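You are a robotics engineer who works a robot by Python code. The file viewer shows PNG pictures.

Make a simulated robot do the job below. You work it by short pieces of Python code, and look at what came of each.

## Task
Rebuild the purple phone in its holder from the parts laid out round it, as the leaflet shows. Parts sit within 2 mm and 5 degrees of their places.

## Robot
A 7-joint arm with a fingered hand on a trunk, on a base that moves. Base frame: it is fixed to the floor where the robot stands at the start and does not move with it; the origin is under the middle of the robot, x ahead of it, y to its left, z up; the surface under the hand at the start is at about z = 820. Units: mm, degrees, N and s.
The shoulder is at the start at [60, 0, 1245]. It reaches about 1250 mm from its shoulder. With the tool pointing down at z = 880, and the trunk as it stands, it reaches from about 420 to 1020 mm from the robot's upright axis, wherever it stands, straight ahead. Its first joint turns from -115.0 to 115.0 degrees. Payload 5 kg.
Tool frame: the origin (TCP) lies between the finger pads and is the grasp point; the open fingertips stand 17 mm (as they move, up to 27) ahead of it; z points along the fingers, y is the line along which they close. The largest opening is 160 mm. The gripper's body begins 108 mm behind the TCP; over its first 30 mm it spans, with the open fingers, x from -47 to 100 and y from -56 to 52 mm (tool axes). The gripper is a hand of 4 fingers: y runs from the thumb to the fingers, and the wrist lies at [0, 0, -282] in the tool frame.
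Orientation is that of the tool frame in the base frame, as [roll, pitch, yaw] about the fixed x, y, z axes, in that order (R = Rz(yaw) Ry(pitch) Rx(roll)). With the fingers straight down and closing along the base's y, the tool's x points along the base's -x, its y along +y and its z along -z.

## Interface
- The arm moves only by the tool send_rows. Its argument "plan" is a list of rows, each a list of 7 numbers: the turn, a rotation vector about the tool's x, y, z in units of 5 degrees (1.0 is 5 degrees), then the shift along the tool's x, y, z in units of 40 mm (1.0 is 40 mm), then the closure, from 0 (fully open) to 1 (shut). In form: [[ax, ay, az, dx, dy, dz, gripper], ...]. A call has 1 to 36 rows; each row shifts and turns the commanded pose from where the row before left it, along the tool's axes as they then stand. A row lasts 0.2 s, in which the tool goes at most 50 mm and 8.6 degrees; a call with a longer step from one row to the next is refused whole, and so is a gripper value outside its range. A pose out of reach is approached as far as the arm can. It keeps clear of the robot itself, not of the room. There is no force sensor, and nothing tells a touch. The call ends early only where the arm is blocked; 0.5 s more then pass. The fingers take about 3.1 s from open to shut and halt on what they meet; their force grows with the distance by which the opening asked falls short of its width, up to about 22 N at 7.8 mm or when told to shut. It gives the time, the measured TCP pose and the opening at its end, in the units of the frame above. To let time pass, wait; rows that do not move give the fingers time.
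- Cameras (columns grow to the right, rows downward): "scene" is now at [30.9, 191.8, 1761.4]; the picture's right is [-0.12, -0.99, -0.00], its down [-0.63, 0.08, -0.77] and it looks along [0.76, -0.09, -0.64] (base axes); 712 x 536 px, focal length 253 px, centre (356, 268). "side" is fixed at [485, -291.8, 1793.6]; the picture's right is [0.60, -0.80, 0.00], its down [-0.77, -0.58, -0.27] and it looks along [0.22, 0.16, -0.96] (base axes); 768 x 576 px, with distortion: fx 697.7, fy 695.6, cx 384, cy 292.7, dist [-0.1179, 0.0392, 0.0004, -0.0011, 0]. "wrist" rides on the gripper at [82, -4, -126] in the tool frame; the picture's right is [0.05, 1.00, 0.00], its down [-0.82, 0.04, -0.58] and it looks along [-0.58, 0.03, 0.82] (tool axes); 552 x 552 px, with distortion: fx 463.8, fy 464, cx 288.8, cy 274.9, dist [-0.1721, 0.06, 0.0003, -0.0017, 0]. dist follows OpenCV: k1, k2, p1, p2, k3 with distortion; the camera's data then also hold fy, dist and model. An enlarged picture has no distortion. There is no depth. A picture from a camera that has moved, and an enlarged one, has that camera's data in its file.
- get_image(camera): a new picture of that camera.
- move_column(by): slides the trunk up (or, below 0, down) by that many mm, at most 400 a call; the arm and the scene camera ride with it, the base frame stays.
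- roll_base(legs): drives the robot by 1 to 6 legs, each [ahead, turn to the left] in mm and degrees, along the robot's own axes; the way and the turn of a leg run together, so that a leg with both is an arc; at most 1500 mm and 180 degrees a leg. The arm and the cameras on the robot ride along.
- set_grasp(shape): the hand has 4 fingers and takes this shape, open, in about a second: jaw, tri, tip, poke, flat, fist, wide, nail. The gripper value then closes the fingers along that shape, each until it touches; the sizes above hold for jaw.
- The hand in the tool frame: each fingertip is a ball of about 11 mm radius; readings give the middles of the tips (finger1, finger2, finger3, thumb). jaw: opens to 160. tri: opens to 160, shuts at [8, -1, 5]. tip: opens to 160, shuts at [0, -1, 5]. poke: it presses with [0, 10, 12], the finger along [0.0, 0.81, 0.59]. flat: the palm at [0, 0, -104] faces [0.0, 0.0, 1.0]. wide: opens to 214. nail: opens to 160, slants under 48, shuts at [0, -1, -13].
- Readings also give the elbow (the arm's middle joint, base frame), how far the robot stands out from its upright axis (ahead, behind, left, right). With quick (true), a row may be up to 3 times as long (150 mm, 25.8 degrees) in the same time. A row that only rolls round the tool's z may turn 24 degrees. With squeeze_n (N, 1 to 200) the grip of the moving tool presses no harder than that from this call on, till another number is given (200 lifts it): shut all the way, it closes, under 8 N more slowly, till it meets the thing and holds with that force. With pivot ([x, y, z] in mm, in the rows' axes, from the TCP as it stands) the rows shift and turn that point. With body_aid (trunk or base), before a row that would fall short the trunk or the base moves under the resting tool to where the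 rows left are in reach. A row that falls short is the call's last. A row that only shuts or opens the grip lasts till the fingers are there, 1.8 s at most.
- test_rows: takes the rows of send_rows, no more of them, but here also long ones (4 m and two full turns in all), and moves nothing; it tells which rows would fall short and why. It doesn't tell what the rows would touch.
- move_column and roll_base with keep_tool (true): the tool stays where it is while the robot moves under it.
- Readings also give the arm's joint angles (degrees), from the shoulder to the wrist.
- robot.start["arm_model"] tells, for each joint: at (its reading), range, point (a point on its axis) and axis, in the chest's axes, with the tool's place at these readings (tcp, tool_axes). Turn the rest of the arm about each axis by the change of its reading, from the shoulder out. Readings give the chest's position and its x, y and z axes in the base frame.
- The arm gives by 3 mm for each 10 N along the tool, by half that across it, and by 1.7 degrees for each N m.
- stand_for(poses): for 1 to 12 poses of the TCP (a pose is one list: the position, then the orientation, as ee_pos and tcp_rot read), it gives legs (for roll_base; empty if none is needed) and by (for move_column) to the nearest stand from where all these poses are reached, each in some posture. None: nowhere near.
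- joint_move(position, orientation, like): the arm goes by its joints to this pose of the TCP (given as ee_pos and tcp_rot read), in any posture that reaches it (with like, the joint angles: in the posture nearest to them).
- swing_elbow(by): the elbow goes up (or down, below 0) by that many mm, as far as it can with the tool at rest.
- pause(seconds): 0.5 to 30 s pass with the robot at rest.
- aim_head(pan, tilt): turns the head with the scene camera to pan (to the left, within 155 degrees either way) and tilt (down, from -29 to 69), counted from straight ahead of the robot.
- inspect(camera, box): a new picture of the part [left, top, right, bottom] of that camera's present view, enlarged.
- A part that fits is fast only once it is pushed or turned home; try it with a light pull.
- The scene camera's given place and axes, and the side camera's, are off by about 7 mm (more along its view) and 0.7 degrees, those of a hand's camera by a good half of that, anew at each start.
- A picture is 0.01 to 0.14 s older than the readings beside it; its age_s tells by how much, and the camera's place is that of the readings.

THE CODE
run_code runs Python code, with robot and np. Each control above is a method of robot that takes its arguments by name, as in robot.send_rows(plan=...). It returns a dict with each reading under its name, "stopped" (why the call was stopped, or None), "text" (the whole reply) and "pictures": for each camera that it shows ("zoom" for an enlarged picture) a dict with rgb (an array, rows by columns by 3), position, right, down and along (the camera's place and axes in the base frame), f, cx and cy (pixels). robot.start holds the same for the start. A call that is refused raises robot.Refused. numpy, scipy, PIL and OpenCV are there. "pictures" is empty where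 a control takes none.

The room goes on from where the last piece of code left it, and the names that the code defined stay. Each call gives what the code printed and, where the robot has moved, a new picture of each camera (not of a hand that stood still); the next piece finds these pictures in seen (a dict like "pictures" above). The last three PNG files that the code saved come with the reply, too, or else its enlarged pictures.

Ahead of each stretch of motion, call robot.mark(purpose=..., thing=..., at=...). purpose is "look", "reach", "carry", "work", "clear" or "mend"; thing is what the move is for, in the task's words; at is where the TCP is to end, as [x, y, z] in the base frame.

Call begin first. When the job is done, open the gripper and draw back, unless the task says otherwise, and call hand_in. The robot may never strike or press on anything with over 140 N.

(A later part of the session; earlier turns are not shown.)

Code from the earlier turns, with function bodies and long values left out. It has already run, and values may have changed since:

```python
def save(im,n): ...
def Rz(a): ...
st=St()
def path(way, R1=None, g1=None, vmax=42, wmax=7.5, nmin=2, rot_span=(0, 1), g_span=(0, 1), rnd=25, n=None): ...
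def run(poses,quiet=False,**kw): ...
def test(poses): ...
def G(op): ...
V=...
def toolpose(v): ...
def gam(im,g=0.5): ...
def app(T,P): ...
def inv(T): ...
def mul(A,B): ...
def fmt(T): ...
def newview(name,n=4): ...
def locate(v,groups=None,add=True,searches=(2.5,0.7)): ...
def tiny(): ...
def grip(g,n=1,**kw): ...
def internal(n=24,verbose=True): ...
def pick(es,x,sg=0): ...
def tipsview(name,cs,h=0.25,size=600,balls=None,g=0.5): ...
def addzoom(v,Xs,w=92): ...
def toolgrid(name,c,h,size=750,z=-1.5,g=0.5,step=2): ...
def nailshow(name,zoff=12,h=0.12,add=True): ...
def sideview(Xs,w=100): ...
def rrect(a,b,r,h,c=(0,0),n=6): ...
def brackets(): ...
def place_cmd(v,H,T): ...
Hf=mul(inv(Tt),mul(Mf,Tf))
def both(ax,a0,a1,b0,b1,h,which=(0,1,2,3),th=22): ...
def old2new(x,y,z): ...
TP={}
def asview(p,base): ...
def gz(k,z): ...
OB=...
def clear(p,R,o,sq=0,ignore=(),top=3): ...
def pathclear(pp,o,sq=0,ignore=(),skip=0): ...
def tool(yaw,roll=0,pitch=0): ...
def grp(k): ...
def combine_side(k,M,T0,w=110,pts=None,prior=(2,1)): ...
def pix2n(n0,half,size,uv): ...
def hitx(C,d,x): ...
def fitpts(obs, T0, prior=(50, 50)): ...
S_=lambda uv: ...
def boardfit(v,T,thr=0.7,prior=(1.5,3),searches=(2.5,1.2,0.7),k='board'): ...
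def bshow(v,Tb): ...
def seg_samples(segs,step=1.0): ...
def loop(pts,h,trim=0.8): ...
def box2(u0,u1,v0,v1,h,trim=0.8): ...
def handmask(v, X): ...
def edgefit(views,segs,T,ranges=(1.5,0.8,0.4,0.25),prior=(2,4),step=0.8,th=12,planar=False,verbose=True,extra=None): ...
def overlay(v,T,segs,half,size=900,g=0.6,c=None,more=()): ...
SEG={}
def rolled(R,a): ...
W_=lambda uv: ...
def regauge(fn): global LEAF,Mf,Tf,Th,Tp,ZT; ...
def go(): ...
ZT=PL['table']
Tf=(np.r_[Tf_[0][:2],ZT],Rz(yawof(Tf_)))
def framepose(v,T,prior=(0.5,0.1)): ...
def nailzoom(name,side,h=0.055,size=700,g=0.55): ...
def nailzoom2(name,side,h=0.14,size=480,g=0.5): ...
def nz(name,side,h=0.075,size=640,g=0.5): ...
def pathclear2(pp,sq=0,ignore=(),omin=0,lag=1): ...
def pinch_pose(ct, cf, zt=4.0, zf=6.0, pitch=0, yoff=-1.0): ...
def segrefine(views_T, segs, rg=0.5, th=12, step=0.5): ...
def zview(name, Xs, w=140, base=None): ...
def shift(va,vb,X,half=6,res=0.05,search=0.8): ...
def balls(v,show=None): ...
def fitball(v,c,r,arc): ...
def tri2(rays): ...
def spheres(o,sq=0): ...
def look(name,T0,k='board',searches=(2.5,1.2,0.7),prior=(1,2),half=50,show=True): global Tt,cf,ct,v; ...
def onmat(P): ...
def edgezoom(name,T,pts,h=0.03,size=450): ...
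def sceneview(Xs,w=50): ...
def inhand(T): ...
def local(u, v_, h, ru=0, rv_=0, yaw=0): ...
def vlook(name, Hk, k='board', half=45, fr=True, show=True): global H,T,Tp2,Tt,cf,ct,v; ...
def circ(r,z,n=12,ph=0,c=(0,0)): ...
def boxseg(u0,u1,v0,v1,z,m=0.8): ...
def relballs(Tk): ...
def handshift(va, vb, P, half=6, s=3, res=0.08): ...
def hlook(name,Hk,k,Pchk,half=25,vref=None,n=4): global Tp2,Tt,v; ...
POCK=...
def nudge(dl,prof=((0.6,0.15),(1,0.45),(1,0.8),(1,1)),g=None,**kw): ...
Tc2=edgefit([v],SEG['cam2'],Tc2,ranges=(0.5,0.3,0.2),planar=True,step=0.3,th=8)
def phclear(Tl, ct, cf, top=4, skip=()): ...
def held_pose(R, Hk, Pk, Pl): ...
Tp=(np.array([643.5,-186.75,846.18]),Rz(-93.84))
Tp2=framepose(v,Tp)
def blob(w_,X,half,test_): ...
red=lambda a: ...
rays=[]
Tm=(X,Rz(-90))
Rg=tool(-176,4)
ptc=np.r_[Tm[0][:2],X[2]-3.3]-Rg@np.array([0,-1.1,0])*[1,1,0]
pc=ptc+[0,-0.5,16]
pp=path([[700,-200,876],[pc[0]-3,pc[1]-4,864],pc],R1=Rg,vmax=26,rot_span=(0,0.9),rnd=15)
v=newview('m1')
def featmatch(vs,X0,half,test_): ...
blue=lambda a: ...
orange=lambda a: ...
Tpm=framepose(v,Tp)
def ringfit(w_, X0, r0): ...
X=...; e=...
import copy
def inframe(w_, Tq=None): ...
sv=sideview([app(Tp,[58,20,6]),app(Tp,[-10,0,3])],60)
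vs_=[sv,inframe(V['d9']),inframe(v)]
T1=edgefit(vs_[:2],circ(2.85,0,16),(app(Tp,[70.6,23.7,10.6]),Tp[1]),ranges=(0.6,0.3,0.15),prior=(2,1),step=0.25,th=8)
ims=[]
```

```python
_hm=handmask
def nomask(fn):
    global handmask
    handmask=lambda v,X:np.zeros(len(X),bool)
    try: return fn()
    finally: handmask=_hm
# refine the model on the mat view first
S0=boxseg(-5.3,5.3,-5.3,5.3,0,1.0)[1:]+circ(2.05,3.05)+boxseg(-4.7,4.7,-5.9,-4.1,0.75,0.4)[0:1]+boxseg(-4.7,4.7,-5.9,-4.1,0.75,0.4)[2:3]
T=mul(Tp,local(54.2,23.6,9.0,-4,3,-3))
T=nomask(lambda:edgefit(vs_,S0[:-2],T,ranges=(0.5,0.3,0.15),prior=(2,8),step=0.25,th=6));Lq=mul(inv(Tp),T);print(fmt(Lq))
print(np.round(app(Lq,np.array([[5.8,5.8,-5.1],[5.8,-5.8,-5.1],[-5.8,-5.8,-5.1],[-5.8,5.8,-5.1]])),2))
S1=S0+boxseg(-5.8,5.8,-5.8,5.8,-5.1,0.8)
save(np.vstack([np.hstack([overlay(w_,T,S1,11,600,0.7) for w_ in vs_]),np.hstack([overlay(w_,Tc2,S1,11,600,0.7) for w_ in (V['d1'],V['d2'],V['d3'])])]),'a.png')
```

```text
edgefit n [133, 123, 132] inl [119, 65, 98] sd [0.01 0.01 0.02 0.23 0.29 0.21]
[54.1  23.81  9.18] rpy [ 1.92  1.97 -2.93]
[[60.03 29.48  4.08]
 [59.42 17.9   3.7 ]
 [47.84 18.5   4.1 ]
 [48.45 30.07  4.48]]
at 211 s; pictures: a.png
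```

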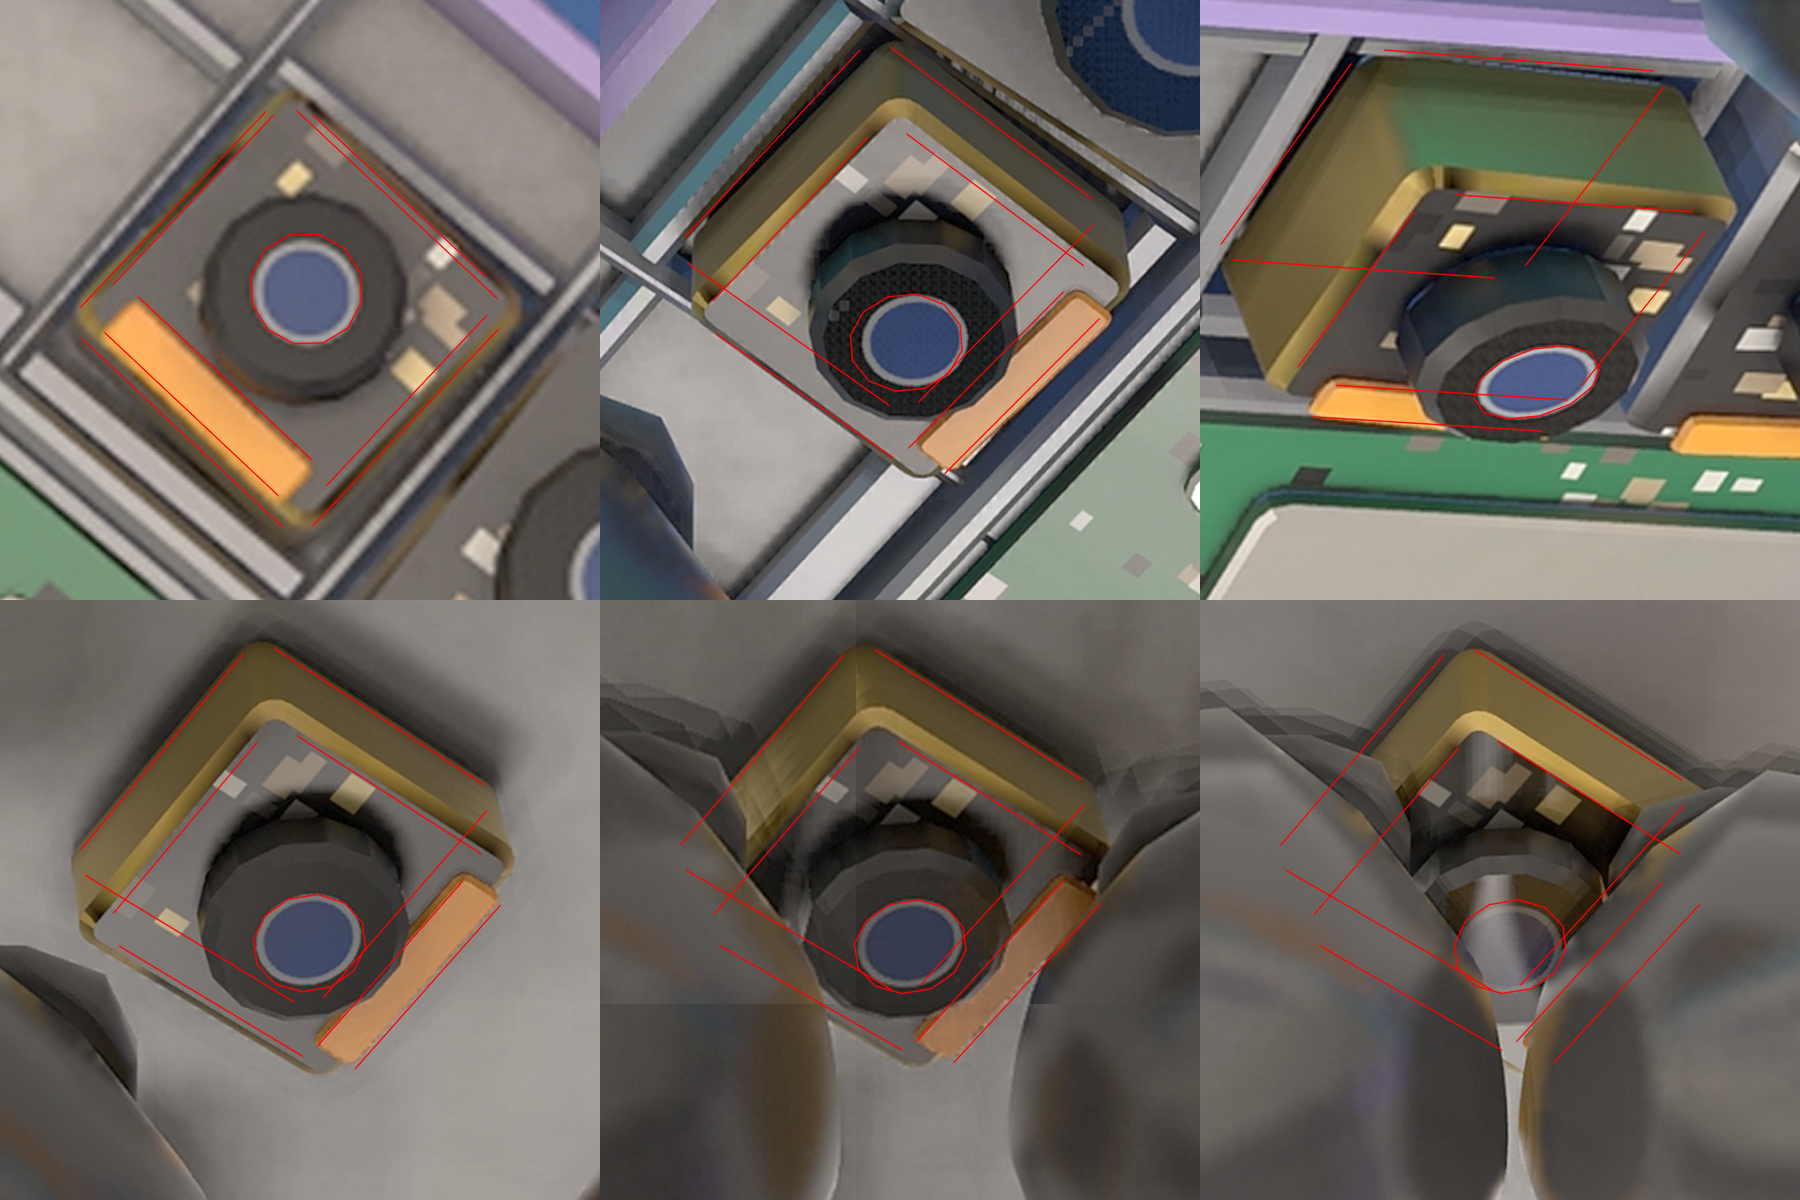

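```python
def fortho(w_,Tq,u0,u1,v0,v1,h,sc=18,g=0.6):
    uu,vv_=np.meshgrid(u0+(np.arange(int((u1-u0)*sc))+.5)/sc,v1-(np.arange(int((v1-v0)*sc))+.5)/sc)
    im,_=w_.sample(app(Tq,np.stack([uu,vv_,np.full_like(uu,h)],-1).reshape(-1,3)).reshape(uu.shape+(3,)));return gam(im,g)
cands={}
for nm,T0 in (('b49',(np.array([642.69,-185.78,845.96]),Tp[1])),('b46',(np.array([642.65,-185.8,845.4]),Tp[1])),('n10',mul(toolpose(V['n10']),Hf)),('n9',mul(toolpose(V['n9']),Hf)),('w1',Tf)):
    try:
        cands[nm]=framepose(V[nm],T0,prior=(1,0.5));print(nm,np.round(app(inv(cands[nm]),V[nm].C),1))
    except Exception as e: print(nm,e)
save(np.vstack([np.hstack([fortho(V[nm],cands[nm],33,83,12,39,h) for h in (2.6,4.0)]) for nm in ('b49','n9','w1')]),'a.png')
```

```text
n=23 good=23 med=0.020 sd [0.04 0.04 0.11 0.1  0.11 0.03]
b49 [ 46.8  66.3 141.7]
  n=24 good=23 med=0.026 sd [0.04 0.04 0.1  0.1  0.1  0.03]
b46 [ 45.8  65.7 135.4]
  n=55 good=51 med=0.016 sd [0.01 0.02 0.04 0.04 0.06 0.01]
n10 [-79.6  -0.8 135.8]
  n=56 good=52 med=0.018 sd [0.01 0.02 0.04 0.04 0.06 0.01]
n9 [-79.5  -0.7 135.8]
too few 0
w1 [-157.6 -229.   286.2]
at 211 s; pictures: a.png
```

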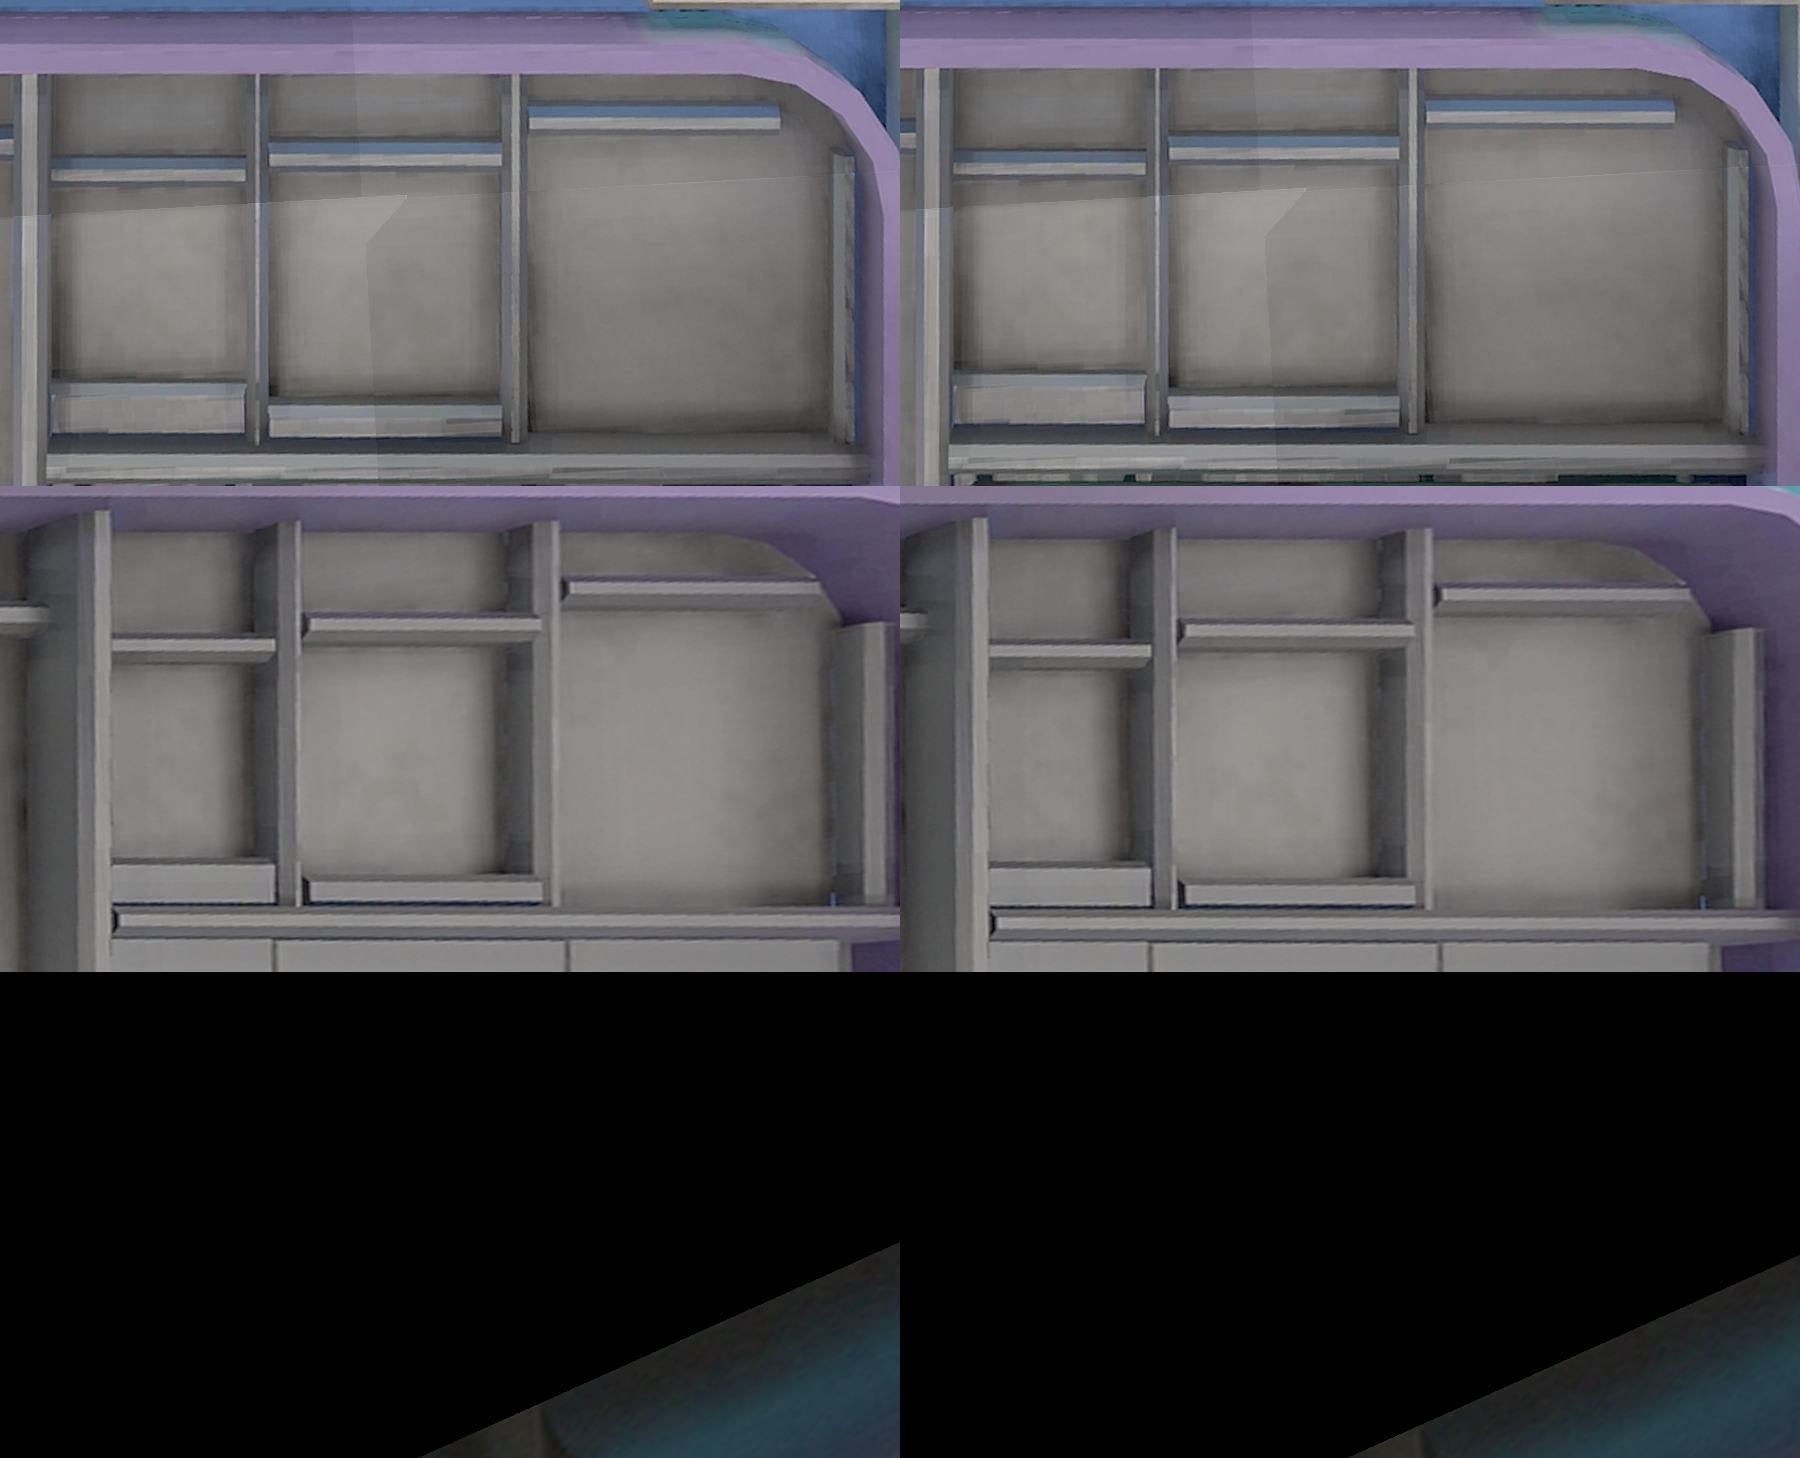

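```python
ct0=np.array([0,-13.75,-13.4]);cf0=np.array([0,10.5,-11.0])
for yaw in (-200,-215,-225,-238,-250,-260):
    row=[]
    for ro in (-4,-2,0,2,4):
        R_=tool(yaw,ro);Tq=(app(Tp,[54.5,23.6,10.75-3.05])-R_@np.array([0,-1.3,0]),R_)
        row.append(phclear(mul(inv(Tp),Tq),ct0,cf0,1)[0])
    print(yaw,row)
tiny()
```

```text
-200 [(-3.75, 'f', 'lens1'), (-3.32, 'f', 'lens1'), (-2.89, 'f', 'lens1'), (-2.47, 'f', 'lens1'), (-2.06, 'f', 'lens1')]
-215 [(-3.15, 'f', 'lens1'), (-2.72, 'f', 'lens1'), (-2.3, 'f', 'lens1'), (-1.89, 'f', 'lens1'), (-1.48, 'f', 'lens1')]
-225 [(-2.08, 'f', 'lens1'), (-1.73, 'f', 'lens1'), (-1.37, 'f', 'lens1'), (-1.02, 'f', 'lens1'), (-1.56, 't', 'rim+v')]
-238 [(-0.34, 'f', 'cam1'), (-0.47, 't', 'rim+v'), (-0.97, 't', 'rim+v'), (-1.49, 't', 'rim+v'), (-2.01, 't', 'rim+v')]
-250 [(-0.24, 't', 'rim+v'), (-0.72, 't', 'rim+v'), (-1.21, 't', 'rim+v'), (-1.69, 't', 'rim+v'), (-2.18, 't', 'rim+v')]
-260 [(-0.35, 't', 'rim+v'), (-0.81, 't', 'rim+v'), (-1.27, 't', 'rim+v'), (-1.74, 't', 'rim+v'), (-2.2, 't', 'rim+v')]
at 211 s; pictures: t.png
```

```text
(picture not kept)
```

```python
Tc2p=mul(Tp,local(54.15,23.7,9.1,-2,3,-3))
R_=tool(-240,0);pt=app(Tp,[54.25,23.5,9.2])-R_@np.array([0,-1.2,0])
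robot.mark(purpose='mend',thing='small camera',at=list(pt))
pc=pt-[-0.1,0.8,0.6]
pp=path([[728,-168,868],[680,-222,874],[pc[0]+1,pc[1]+1,868],pc],R1=R_,g1=G(7),vmax=20,rot_span=(0,0.78),g_span=(0.1,0.3),rnd=12,n=17)
pathclear2(pp[:-2],ignore=());test(pp)
r=run(pp,squeeze_n=4)
v=newview('d10');addzoom(v,[Tc2p[0]]);locate(v,add=False);Tt=toolpose(v);ct,cf=balls(v);Tp2=framepose(v,Tp);print(fmt(Tp2))
print('tool in phone',fmt(mul(inv(Tp2),Tt)),np.round(app(mul(inv(Tp2),Tt),(ct+cf)/2*[1,1,0]+[0,0.9,0]),2))
save(overlay(v,mul(mul(Tp2,inv(Tp)),Tc2p),SEG['cam2f'],16,700,0.6,more=[(Tp2,POCK['cam2'])]),'a.png')
```

```text
path min [((5.2, 'ftip', 'frame'), 14), ((10.7, 'ftip', 'frame'), 13), ((14.7, 'ftip', 'frame'), 12), ((16.3, 'ttip', 'motor'), 0)] rows 15
every row is in reach
fingertips at the last pose, as now bent (base frame): [[569.0, -331.0, 870.0], [648.0, -251.0, 866.0], [538.0, -280.0, 870.0], [677.0, -234.0, 869.0]]
t 214.8 stop None pos [ 661.8 -242.4  854.7] d [-0.57  1.45 -0.08] drot [-0.01  0.22  0.1 ] open 7.0 
 tips [[29.9, 125.0, -14.4], [0.8, 13.9, -11.9], [-30.2, 124.9, -14.7], [0.3, -15.7, -13.6]] J [-5.4, 57.4, -36.6, 104.1, 54.2, 38.3, 85.9]
  n=33 good=23 med=0.059 sd [0.04 0.03 0.07 0.05 0.08 0.01]
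  d10 tool [ 662.34 -242.91  855.4 ] | -meas [ 0.54 -0.51  0.7 ] [ 0.04 -0.22 -0.01] | -cmd [-0.04  0.94  0.62] [ 0.03 -0.    0.09]
  thumb [  0.   -16.66 -14.06] read [  0.3 -15.7 -13.6] finger [  0.    11.16 -13.57] read [  0.8  13.9 -11.9]
  n=39 good=37 med=0.019 sd [0.03 0.07 0.07 0.04 0.04 0.02]
[ 643.53 -186.62  845.92] rpy [  0.17  -0.04 -93.84]
tool in phone [54.91 22.56  9.37] rpy [179.9    0.16  33.94] [53.87 24.1   9.37]
at 215 s; pictures: scene, wrist, side, a.png
```

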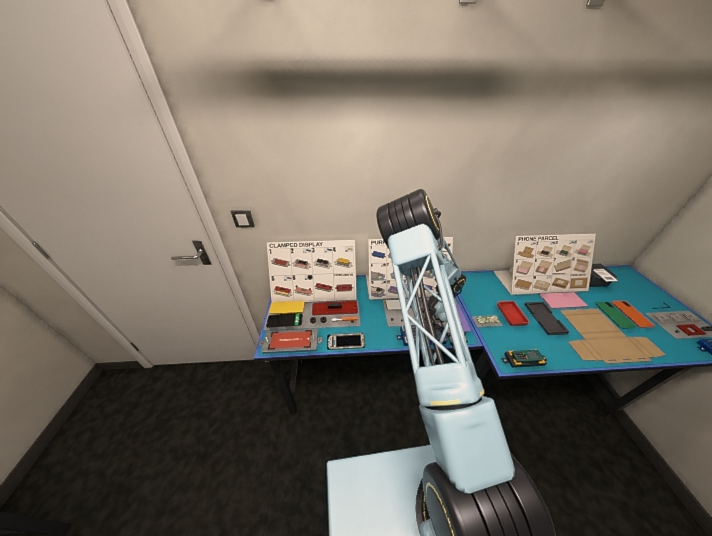

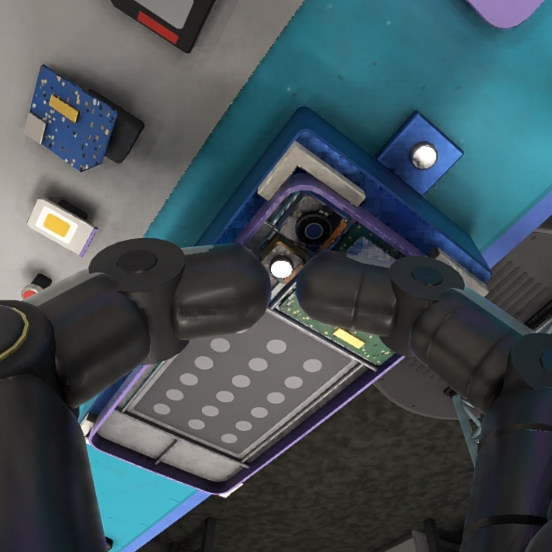

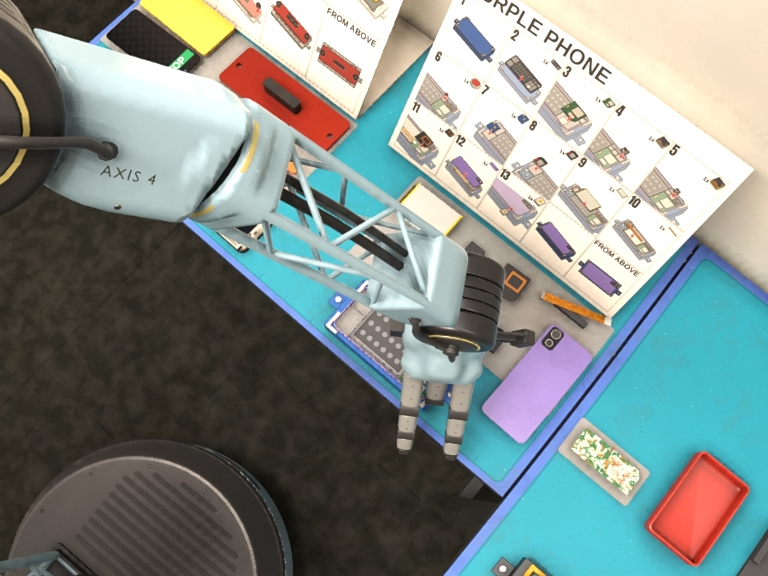

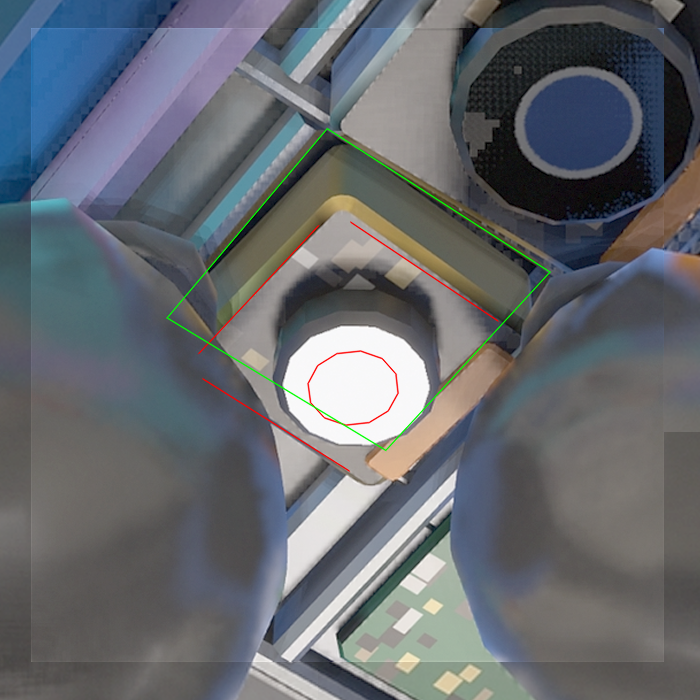

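```python
p0=st.p.copy();R0=st.R.copy()
ps=[(p0+[0,0,-0.05*k],R0,1.0) for k in range(1,6)]
pv=R0@np.array([0,-0.8,0])
for a,dz in ((1,-0.1),(2.2,0.0),(3,0.0),(3,0.01)):
    ps.append((p0+pv-Rz(a)@pv+Tp[1]@np.array([0.2*a/3,0,dz]),Rz(a)@R0,1.0))
r=run(ps,squeeze_n=4)
v=newview('d11');addzoom(v,[Tc2p[0]]);locate(v,add=False);Tt=toolpose(v);Tp2=framepose(v,Tp);print(fmt(Tp2))
print('tool in phone',fmt(mul(inv(Tp2),Tt)))
sv=None
save(np.hstack([overlay(v,mul(Tp2,local(54.5,23.6,9.1)),boxseg(-5.5,5.5,-5.5,5.5,0)+boxseg(-5.85,5.85,-5.85,5.85,-5.1)+circ(3.55,3.05,14),13,800,0.6,more=[(Tp2,POCK['cam2'])]),overlay(V['d10'],mul(Tp2,local(54.5,23.6,9.1)),[],13,800,0.6)]),'a.png')
```

```text
t 217.3 stop None pos [ 662.3 -243.   855.7] d [-0.08  1.09  0.91] drot [ 0.03  0.14 -0.1 ] open 0.0 
 tips [[29.6, 105.3, -0.8], [0.1, 9.8, -11.3], [-31.3, 107.3, -2.3], [-0.6, -13.9, -13.5]] J [-5.0, 57.2, -36.1, 104.0, 53.5, 37.9, 83.5]
  n=32 good=22 med=0.090 sd [0.05 0.04 0.06 0.06 0.08 0.02]
  d11 tool [ 662.57 -243.01  855.28] | -meas [ 0.27 -0.01 -0.42] [-0.14 -0.25  0.01] | -cmd [0.18 1.08 0.49] [-0.11 -0.11 -0.09]
  n=38 good=36 med=0.019 sd [0.04 0.07 0.07 0.04 0.04 0.03]
[ 643.51 -186.59  845.72] rpy [  0.26  -0.12 -93.85]
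tool in phone [55.03 22.85  9.34] rpy [179.89   0.1   36.76]
at 217 s; pictures: scene, wrist, side, a.png
```

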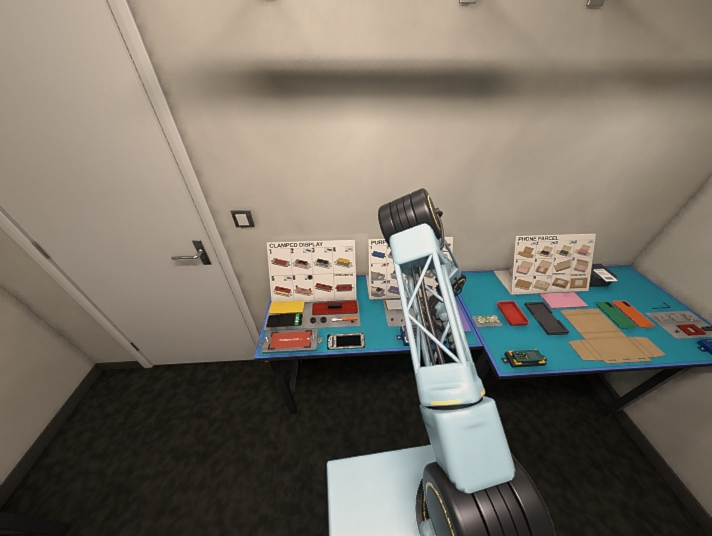

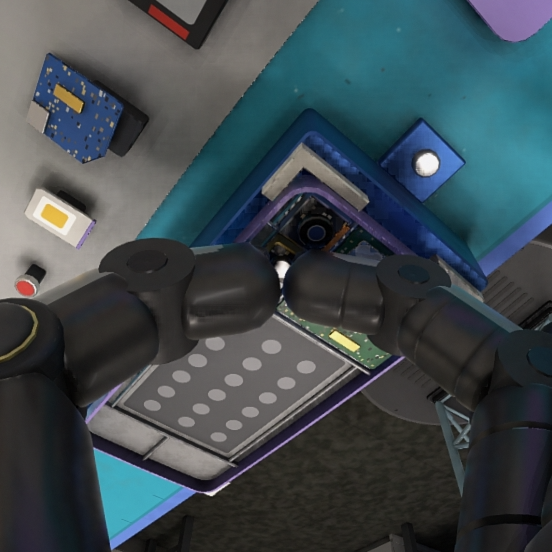

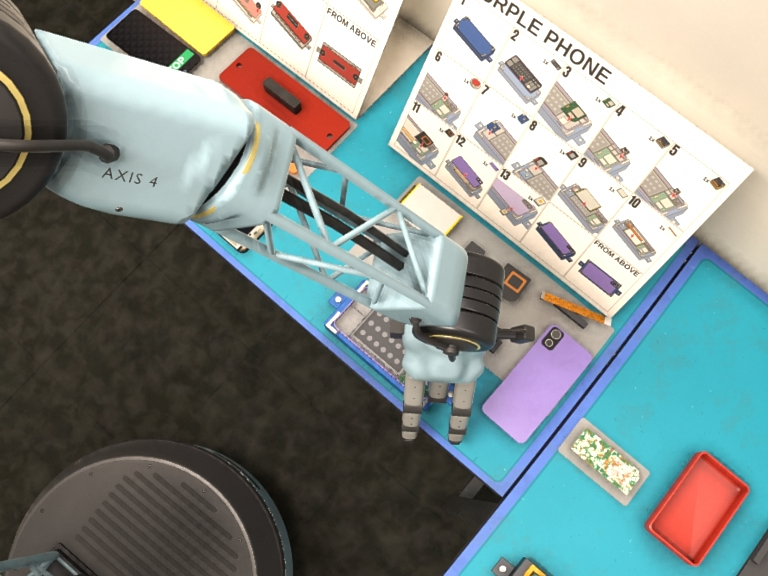

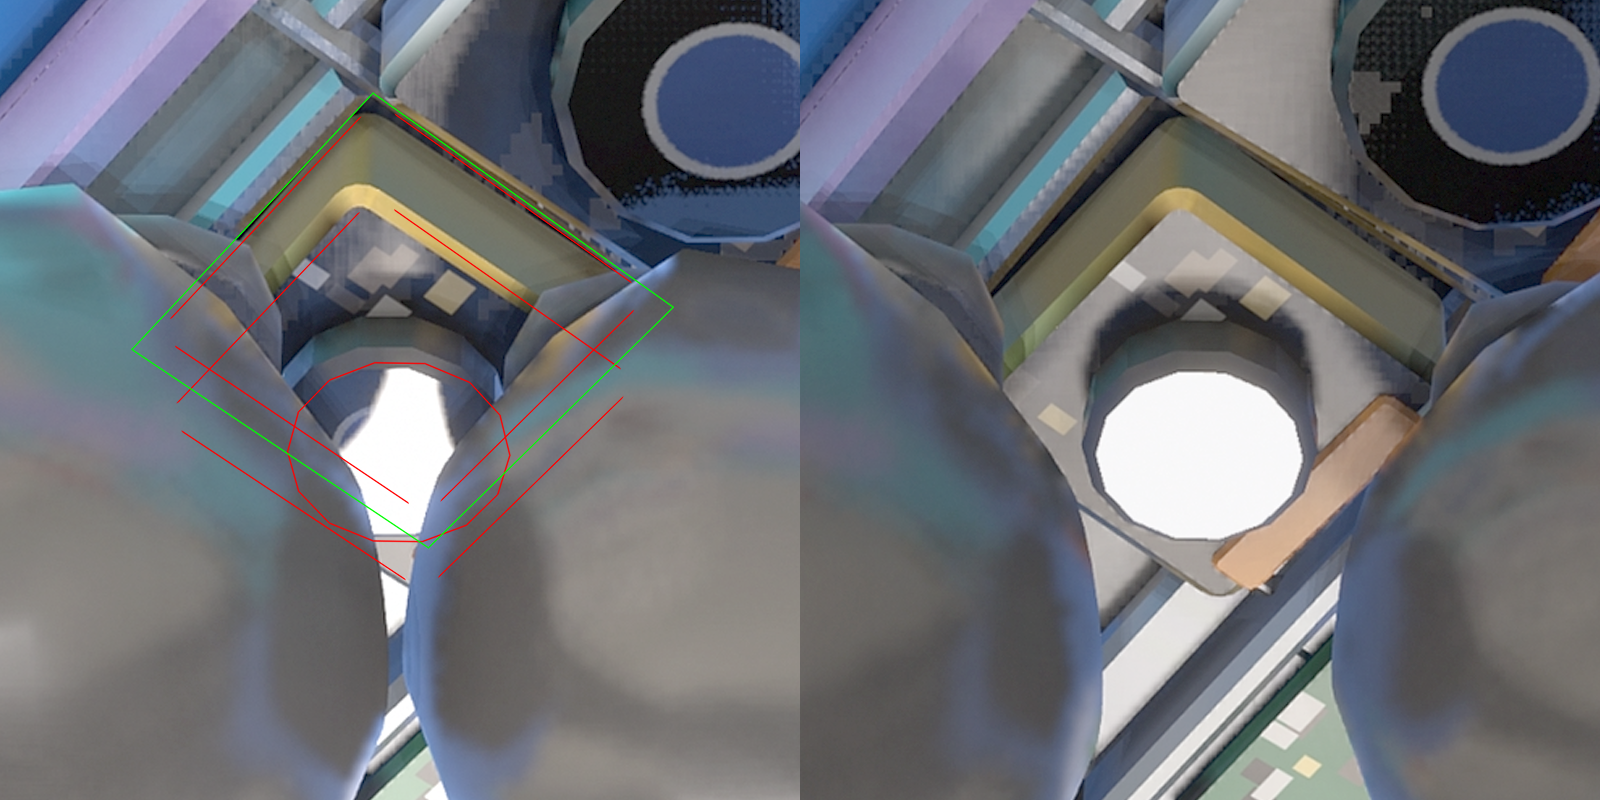

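```python
va=v;Hc=mul(inv(Tt),mul(Tp2,local(54.45,23.8,9.15)))
robot.mark(purpose='work',thing='small camera',at=list(st.p+[0,0,-2]))
r=nudge([0.05,-0.25,-2.3],prof=((1,0.25),(1,0.6),(1,0.9),(1,1)))
L=hlook('d12',Hc,'cam2',[3.8,3.8,0],vref=va,n=3)
save(np.hstack([overlay(v,mul(Tp2,local(54.5,23.6,h)),boxseg(-5.5,5.5,-5.5,5.5,0)+circ(3.55,3.05,14),13,700,0.6,more=[(Tp2,POCK['cam2'])],c=app(Tp2,[54.5,23.6,8])) for h in (7.7,9.1)]),'a.png')
```

```text
t 218.3 stop None pos [ 661.6 -241.9  853.1] d [-0.53  2.22  0.61] drot [-0.05  0.08 -0.1 ] open 0.4 
 tips [[29.6, 105.3, -0.8], [0.1, 9.8, -11.3], [-29.4, 104.5, -1.6], [-0.6, -13.9, -13.5]] J [-4.9, 57.3, -35.9, 104.0, 53.6, 37.7, 83.4]
  n=32 good=23 med=0.060 sd [0.04 0.03 0.07 0.05 0.08 0.02]
  d12 tool [ 662.   -243.07  853.89] | -meas [ 0.4  -1.17  0.79] [ 0.01 -0.18 -0.01] | -cmd [-0.13  1.05  1.4 ] [-0.04 -0.09 -0.11]
in-hand shift (array([0.04, 0.2 ]), 0.83)
  n=36 good=36 med=0.017 sd [0.04 0.07 0.07 0.04 0.04 0.03]
frame [ 643.25 -186.64  845.84] rpy [  0.22  -0.06 -93.93] cam2 in frame [54.45 23.56  7.72] rpy [ 0.02 -0.    0.06] h by world 7.53
at 218 s; pictures: scene, wrist, side, a.png
```

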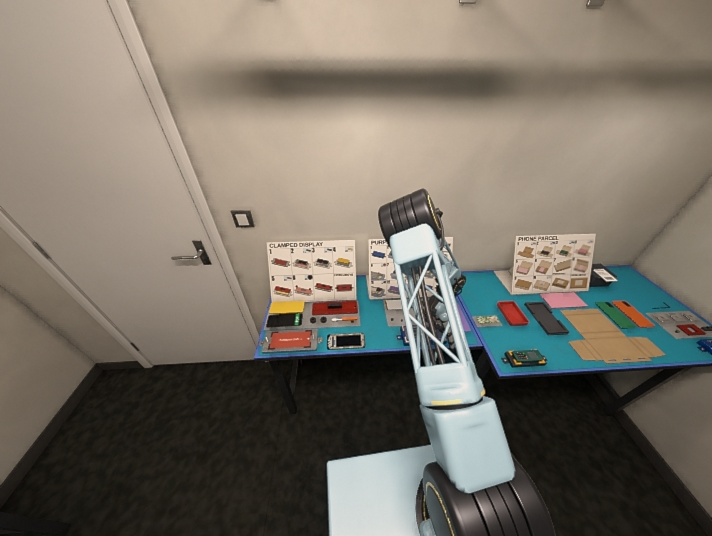

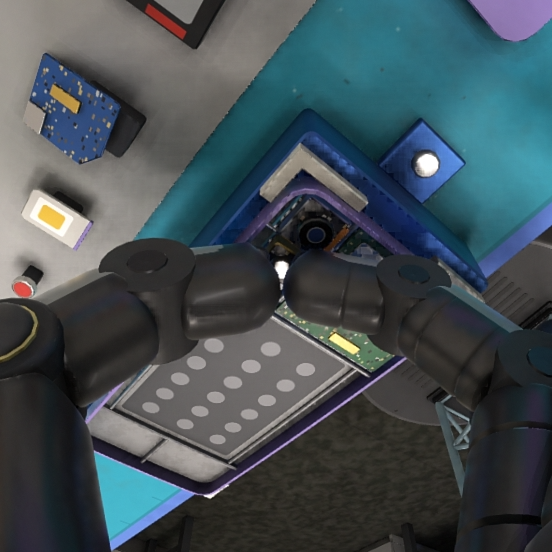

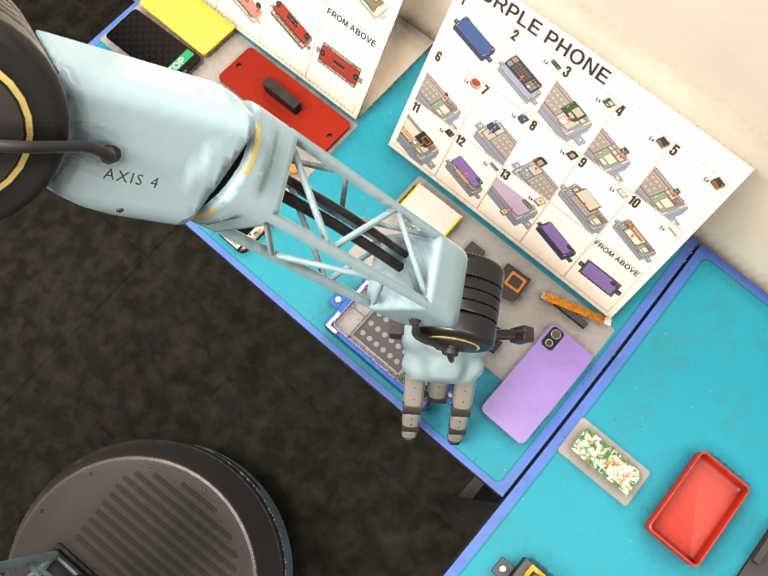

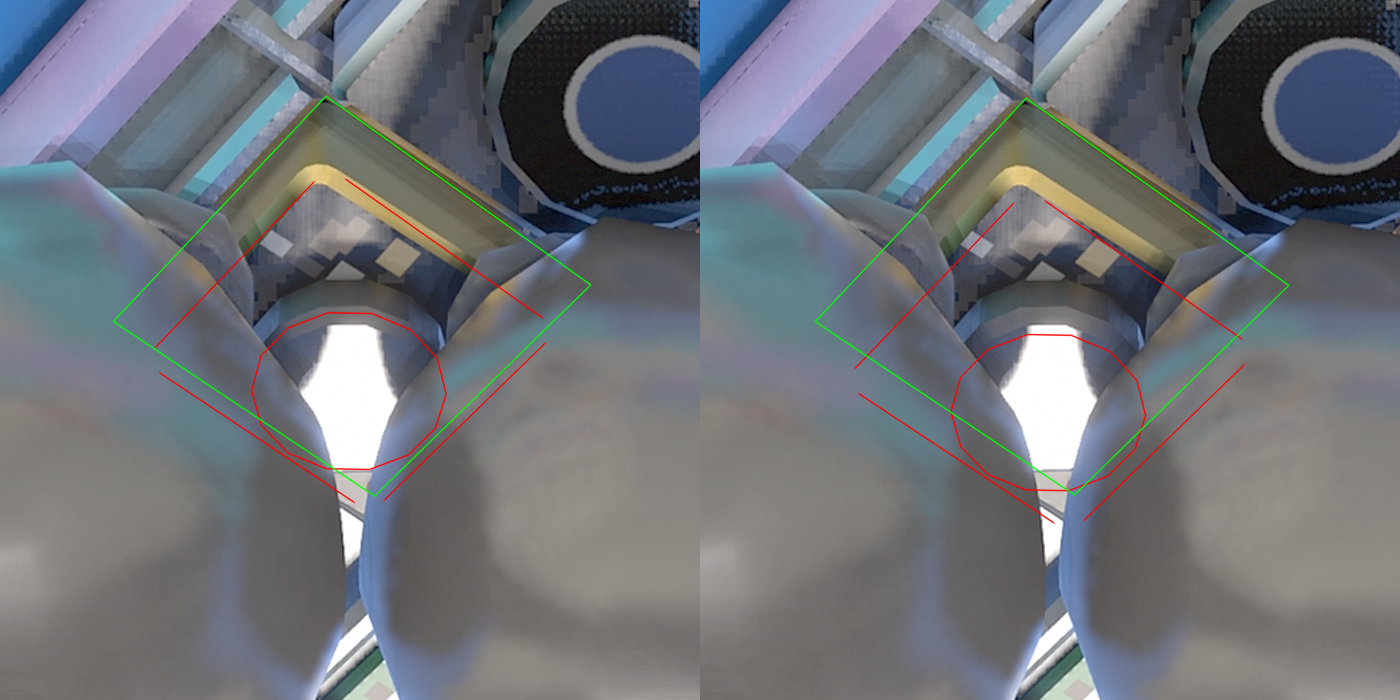

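```python
robot.mark(purpose='clear',thing='small camera',at=list(st.p+[0,0,15]))
p0=st.p.copy()
r=run([(p0+[0,0,0.1*k],st.R.copy(),G(6.5)) for k in range(1,4)],quiet=True)
Rg=tool(-176,4);ptc=np.r_[733.05,-160.12,ZT+10.05]-Rg@np.array([0,-1.0,0])*[1,1,0]
robot.mark(purpose='reach',thing='red motor',at=list(ptc))
pc=ptc-[0.2,0.5,0.7]
pp=path([[st.p[0]+0.5,st.p[1]+0.5,870],[700,-200,876],[pc[0]-1,pc[1]-1,852],pc],R1=Rg,g1=G(8.5),vmax=20,rot_span=(0.15,0.85),g_span=(0.3,0.5),rnd=14,n=20)
pathclear2(pp[3:],ignore=('motor',));test(pp)
r=run(pp)
v=newview('m2');locate(v);Tt=toolpose(v);ct,cf=balls(v);addzoom(v,[Tm[0]]);relballs(Tm);print('TCP h',Tt[0][2]-ZT)
Xm=v.onz(blob(v,Tm[0],7,red),Tm[0][2]);print('motor here',Xm,'in tool',np.round(app(inv(Tt),Xm),2))
sv=sideview([app(Tp,[58,20,6])],45);vm=inframe(v)
T=nomask(lambda:edgefit([sv,vm],circ(2.05,0,16),(app(Tp,[54.4,23.6,10.8]),Tp[1]),ranges=(0.6,0.3,0.15),prior=(2,3),step=0.25,th=8));print(fmt(mul(inv(Tp),T)))
save(np.hstack([overlay(v,Tm,SEG['motor']+circ(4.75,-0.5,16),14,600),overlay(sv,mul(Tp,local(54.5,23.6,7.7)),SEG['cam2f'],14,600,0.8),overlay(vm,mul(Tp,local(54.5,23.6,7.7)),SEG['cam2f'],14,600,0.6)]),'a.png')
```

```text
path min [((2.7, 'tk', 'st2'), 16), ((3.7, 'tk', 'st2'), 15), ((6.6, 'tk', 'st2'), 14), ((11.2, 'tk', 'st2'), 13)] rows 17
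every row is in reach
fingertips at the last pose, as now bent (base frame): [[770.0, -265.0, 838.0], [733.0, -174.0, 842.0], [710.0, -268.0, 838.0], [731.0, -144.0, 843.0]]
t 224.3 stop None pos [ 733.2 -160.5  829. ] d [ 0.28  1.12 -0.64] drot [-0.01  0.1   0.  ] open 7.0 
 tips [[30.6, 124.3, -15.4], [0.0, 14.3, -11.4], [-30.0, 125.2, -15.0], [0.2, -17.5, -13.1]] J [-7.0, 58.4, -26.0, 97.3, 36.3, 31.5, 46.8]
  n=5 good=2 med=0.299 sd [0.35 0.33 0.48 0.22 0.24 0.2 ]
  m2 tool [ 732.57 -161.1   829.87] | -meas [-0.63 -0.6   0.87] [-0.07  0.06 -0.05] | -cmd [-0.35  0.51  0.23] [-0.08  0.16 -0.05]
  thumb [  0.   -17.19 -13.21] read [  0.2 -17.5 -13.1] finger [  0.    14.96 -10.92] read [  0.   14.3 -11.4]
thumb in part [-17.08  -1.63   8.16] finger [15.07  0.59  8.15]
TCP h 9.576438638413606
motor here [ 733.26191682 -160.64059542  833.67441831] in tool [ 0.71 -0.14 -3.83]
  n=42 good=40 med=0.015 sd [0.06 0.01 0.03 0.02 0.03 0.03]
  edgefit n [44, 47] inl [34, 36] sd [0.03 0.03 0.03 1.12 0.89 2.57]
[54.11 23.84 11.06] rpy [1.95 0.45 0.11]
at 224 s; pictures: scene, wrist, side, a.png
```

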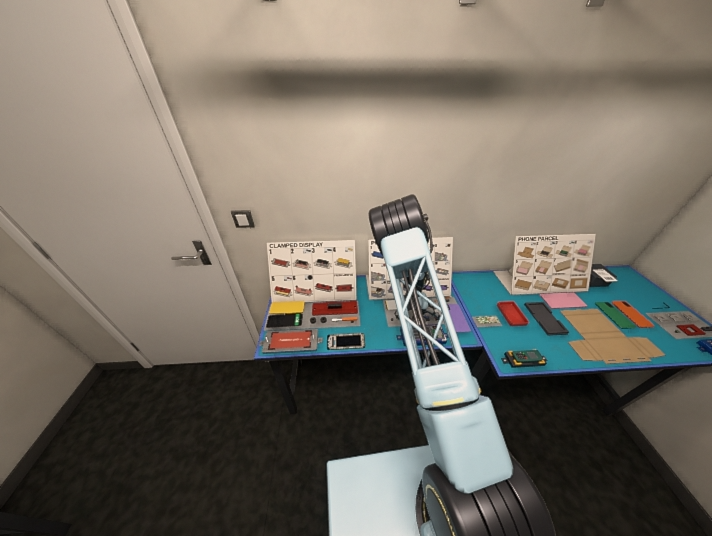

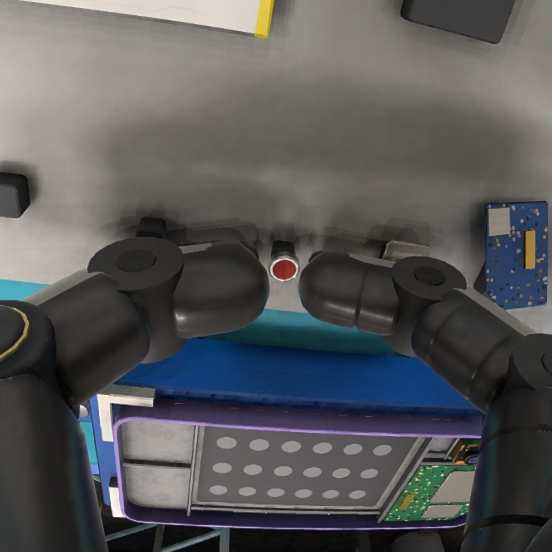

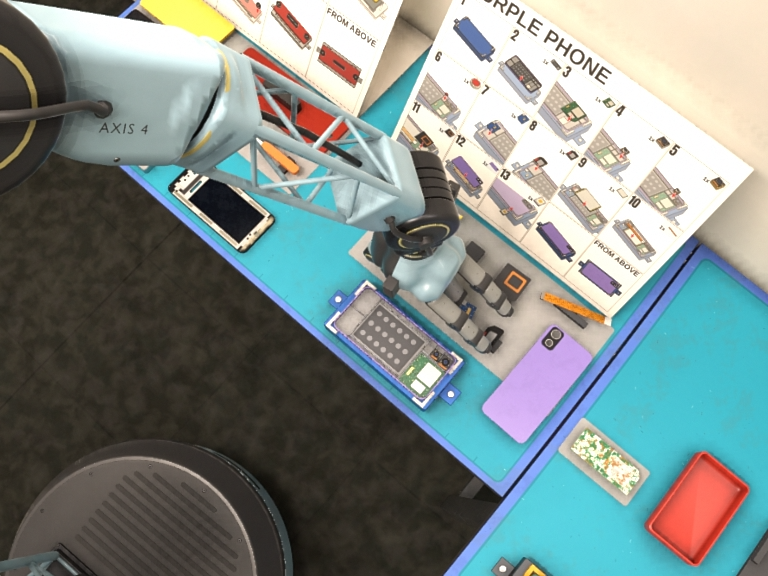

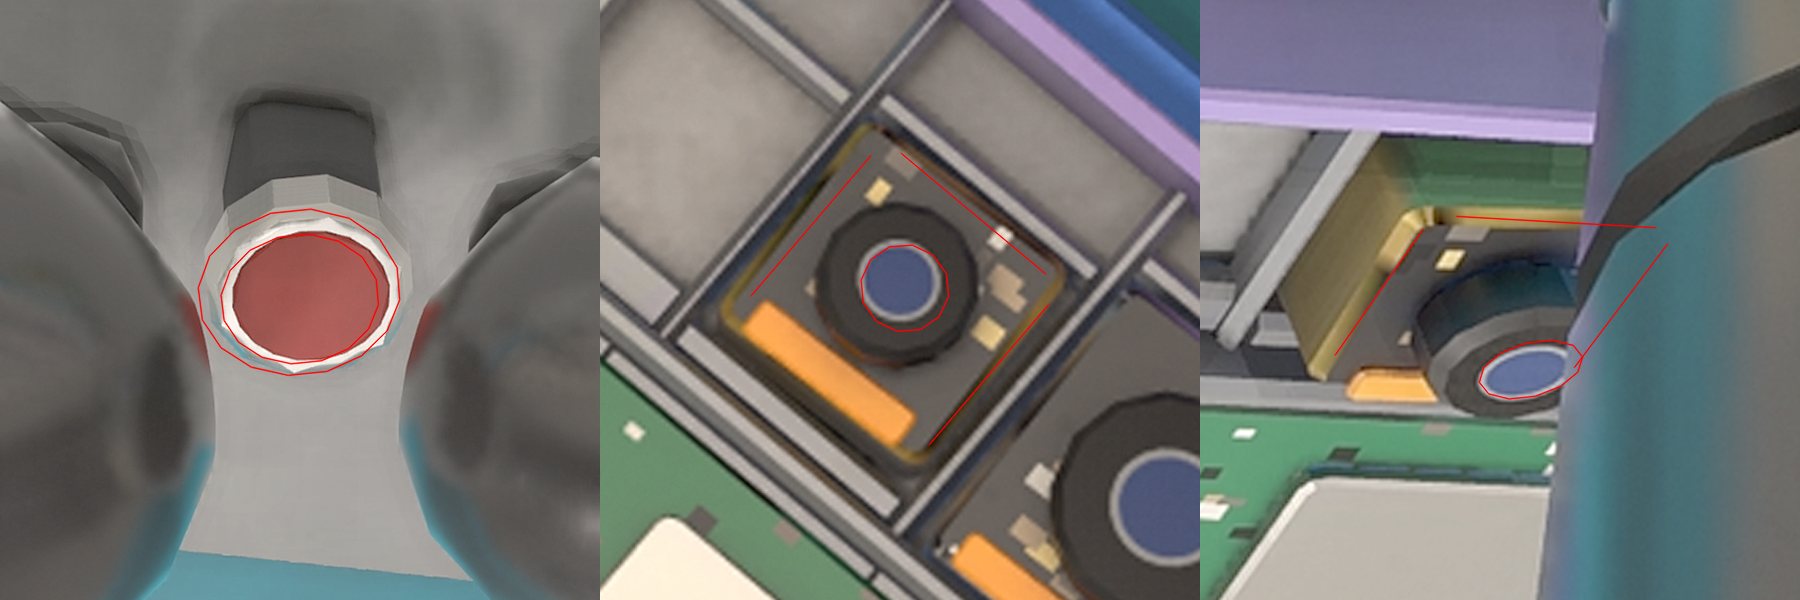

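```python
Tt=toolpose(vm);print('tool by frame',Tt[0],Tt[0][2]-ZT,'-cmd',Tt[0]-st.p)
Xm=vm.onz(blob(vm,Tm[0],7,red),Tm[0][2]);print('motor',Xm,np.round(app(inv(Tt),Xm),2))
rays=[(V[k].C,V[k].ray(blob(V[k],Tm[0],7,red))) for k in ('side',)]+[(vm.C,vm.ray(blob(vm,Tm[0],7,red)))];print(tri2(rays))
tiny()
```

```text
tool by frame [ 732.72317555 -160.67829224  830.59506849] 10.303606885283898 -cmd [-0.196411    0.93684179  0.95360689]
motor [ 732.91034732 -160.32531796  833.67441831] [ 0.21 -0.13 -3.1 ]
(array([ 732.95685634, -160.22497208,  833.78265089]), [0.09, 0.09])
at 224 s; pictures: t.png
```

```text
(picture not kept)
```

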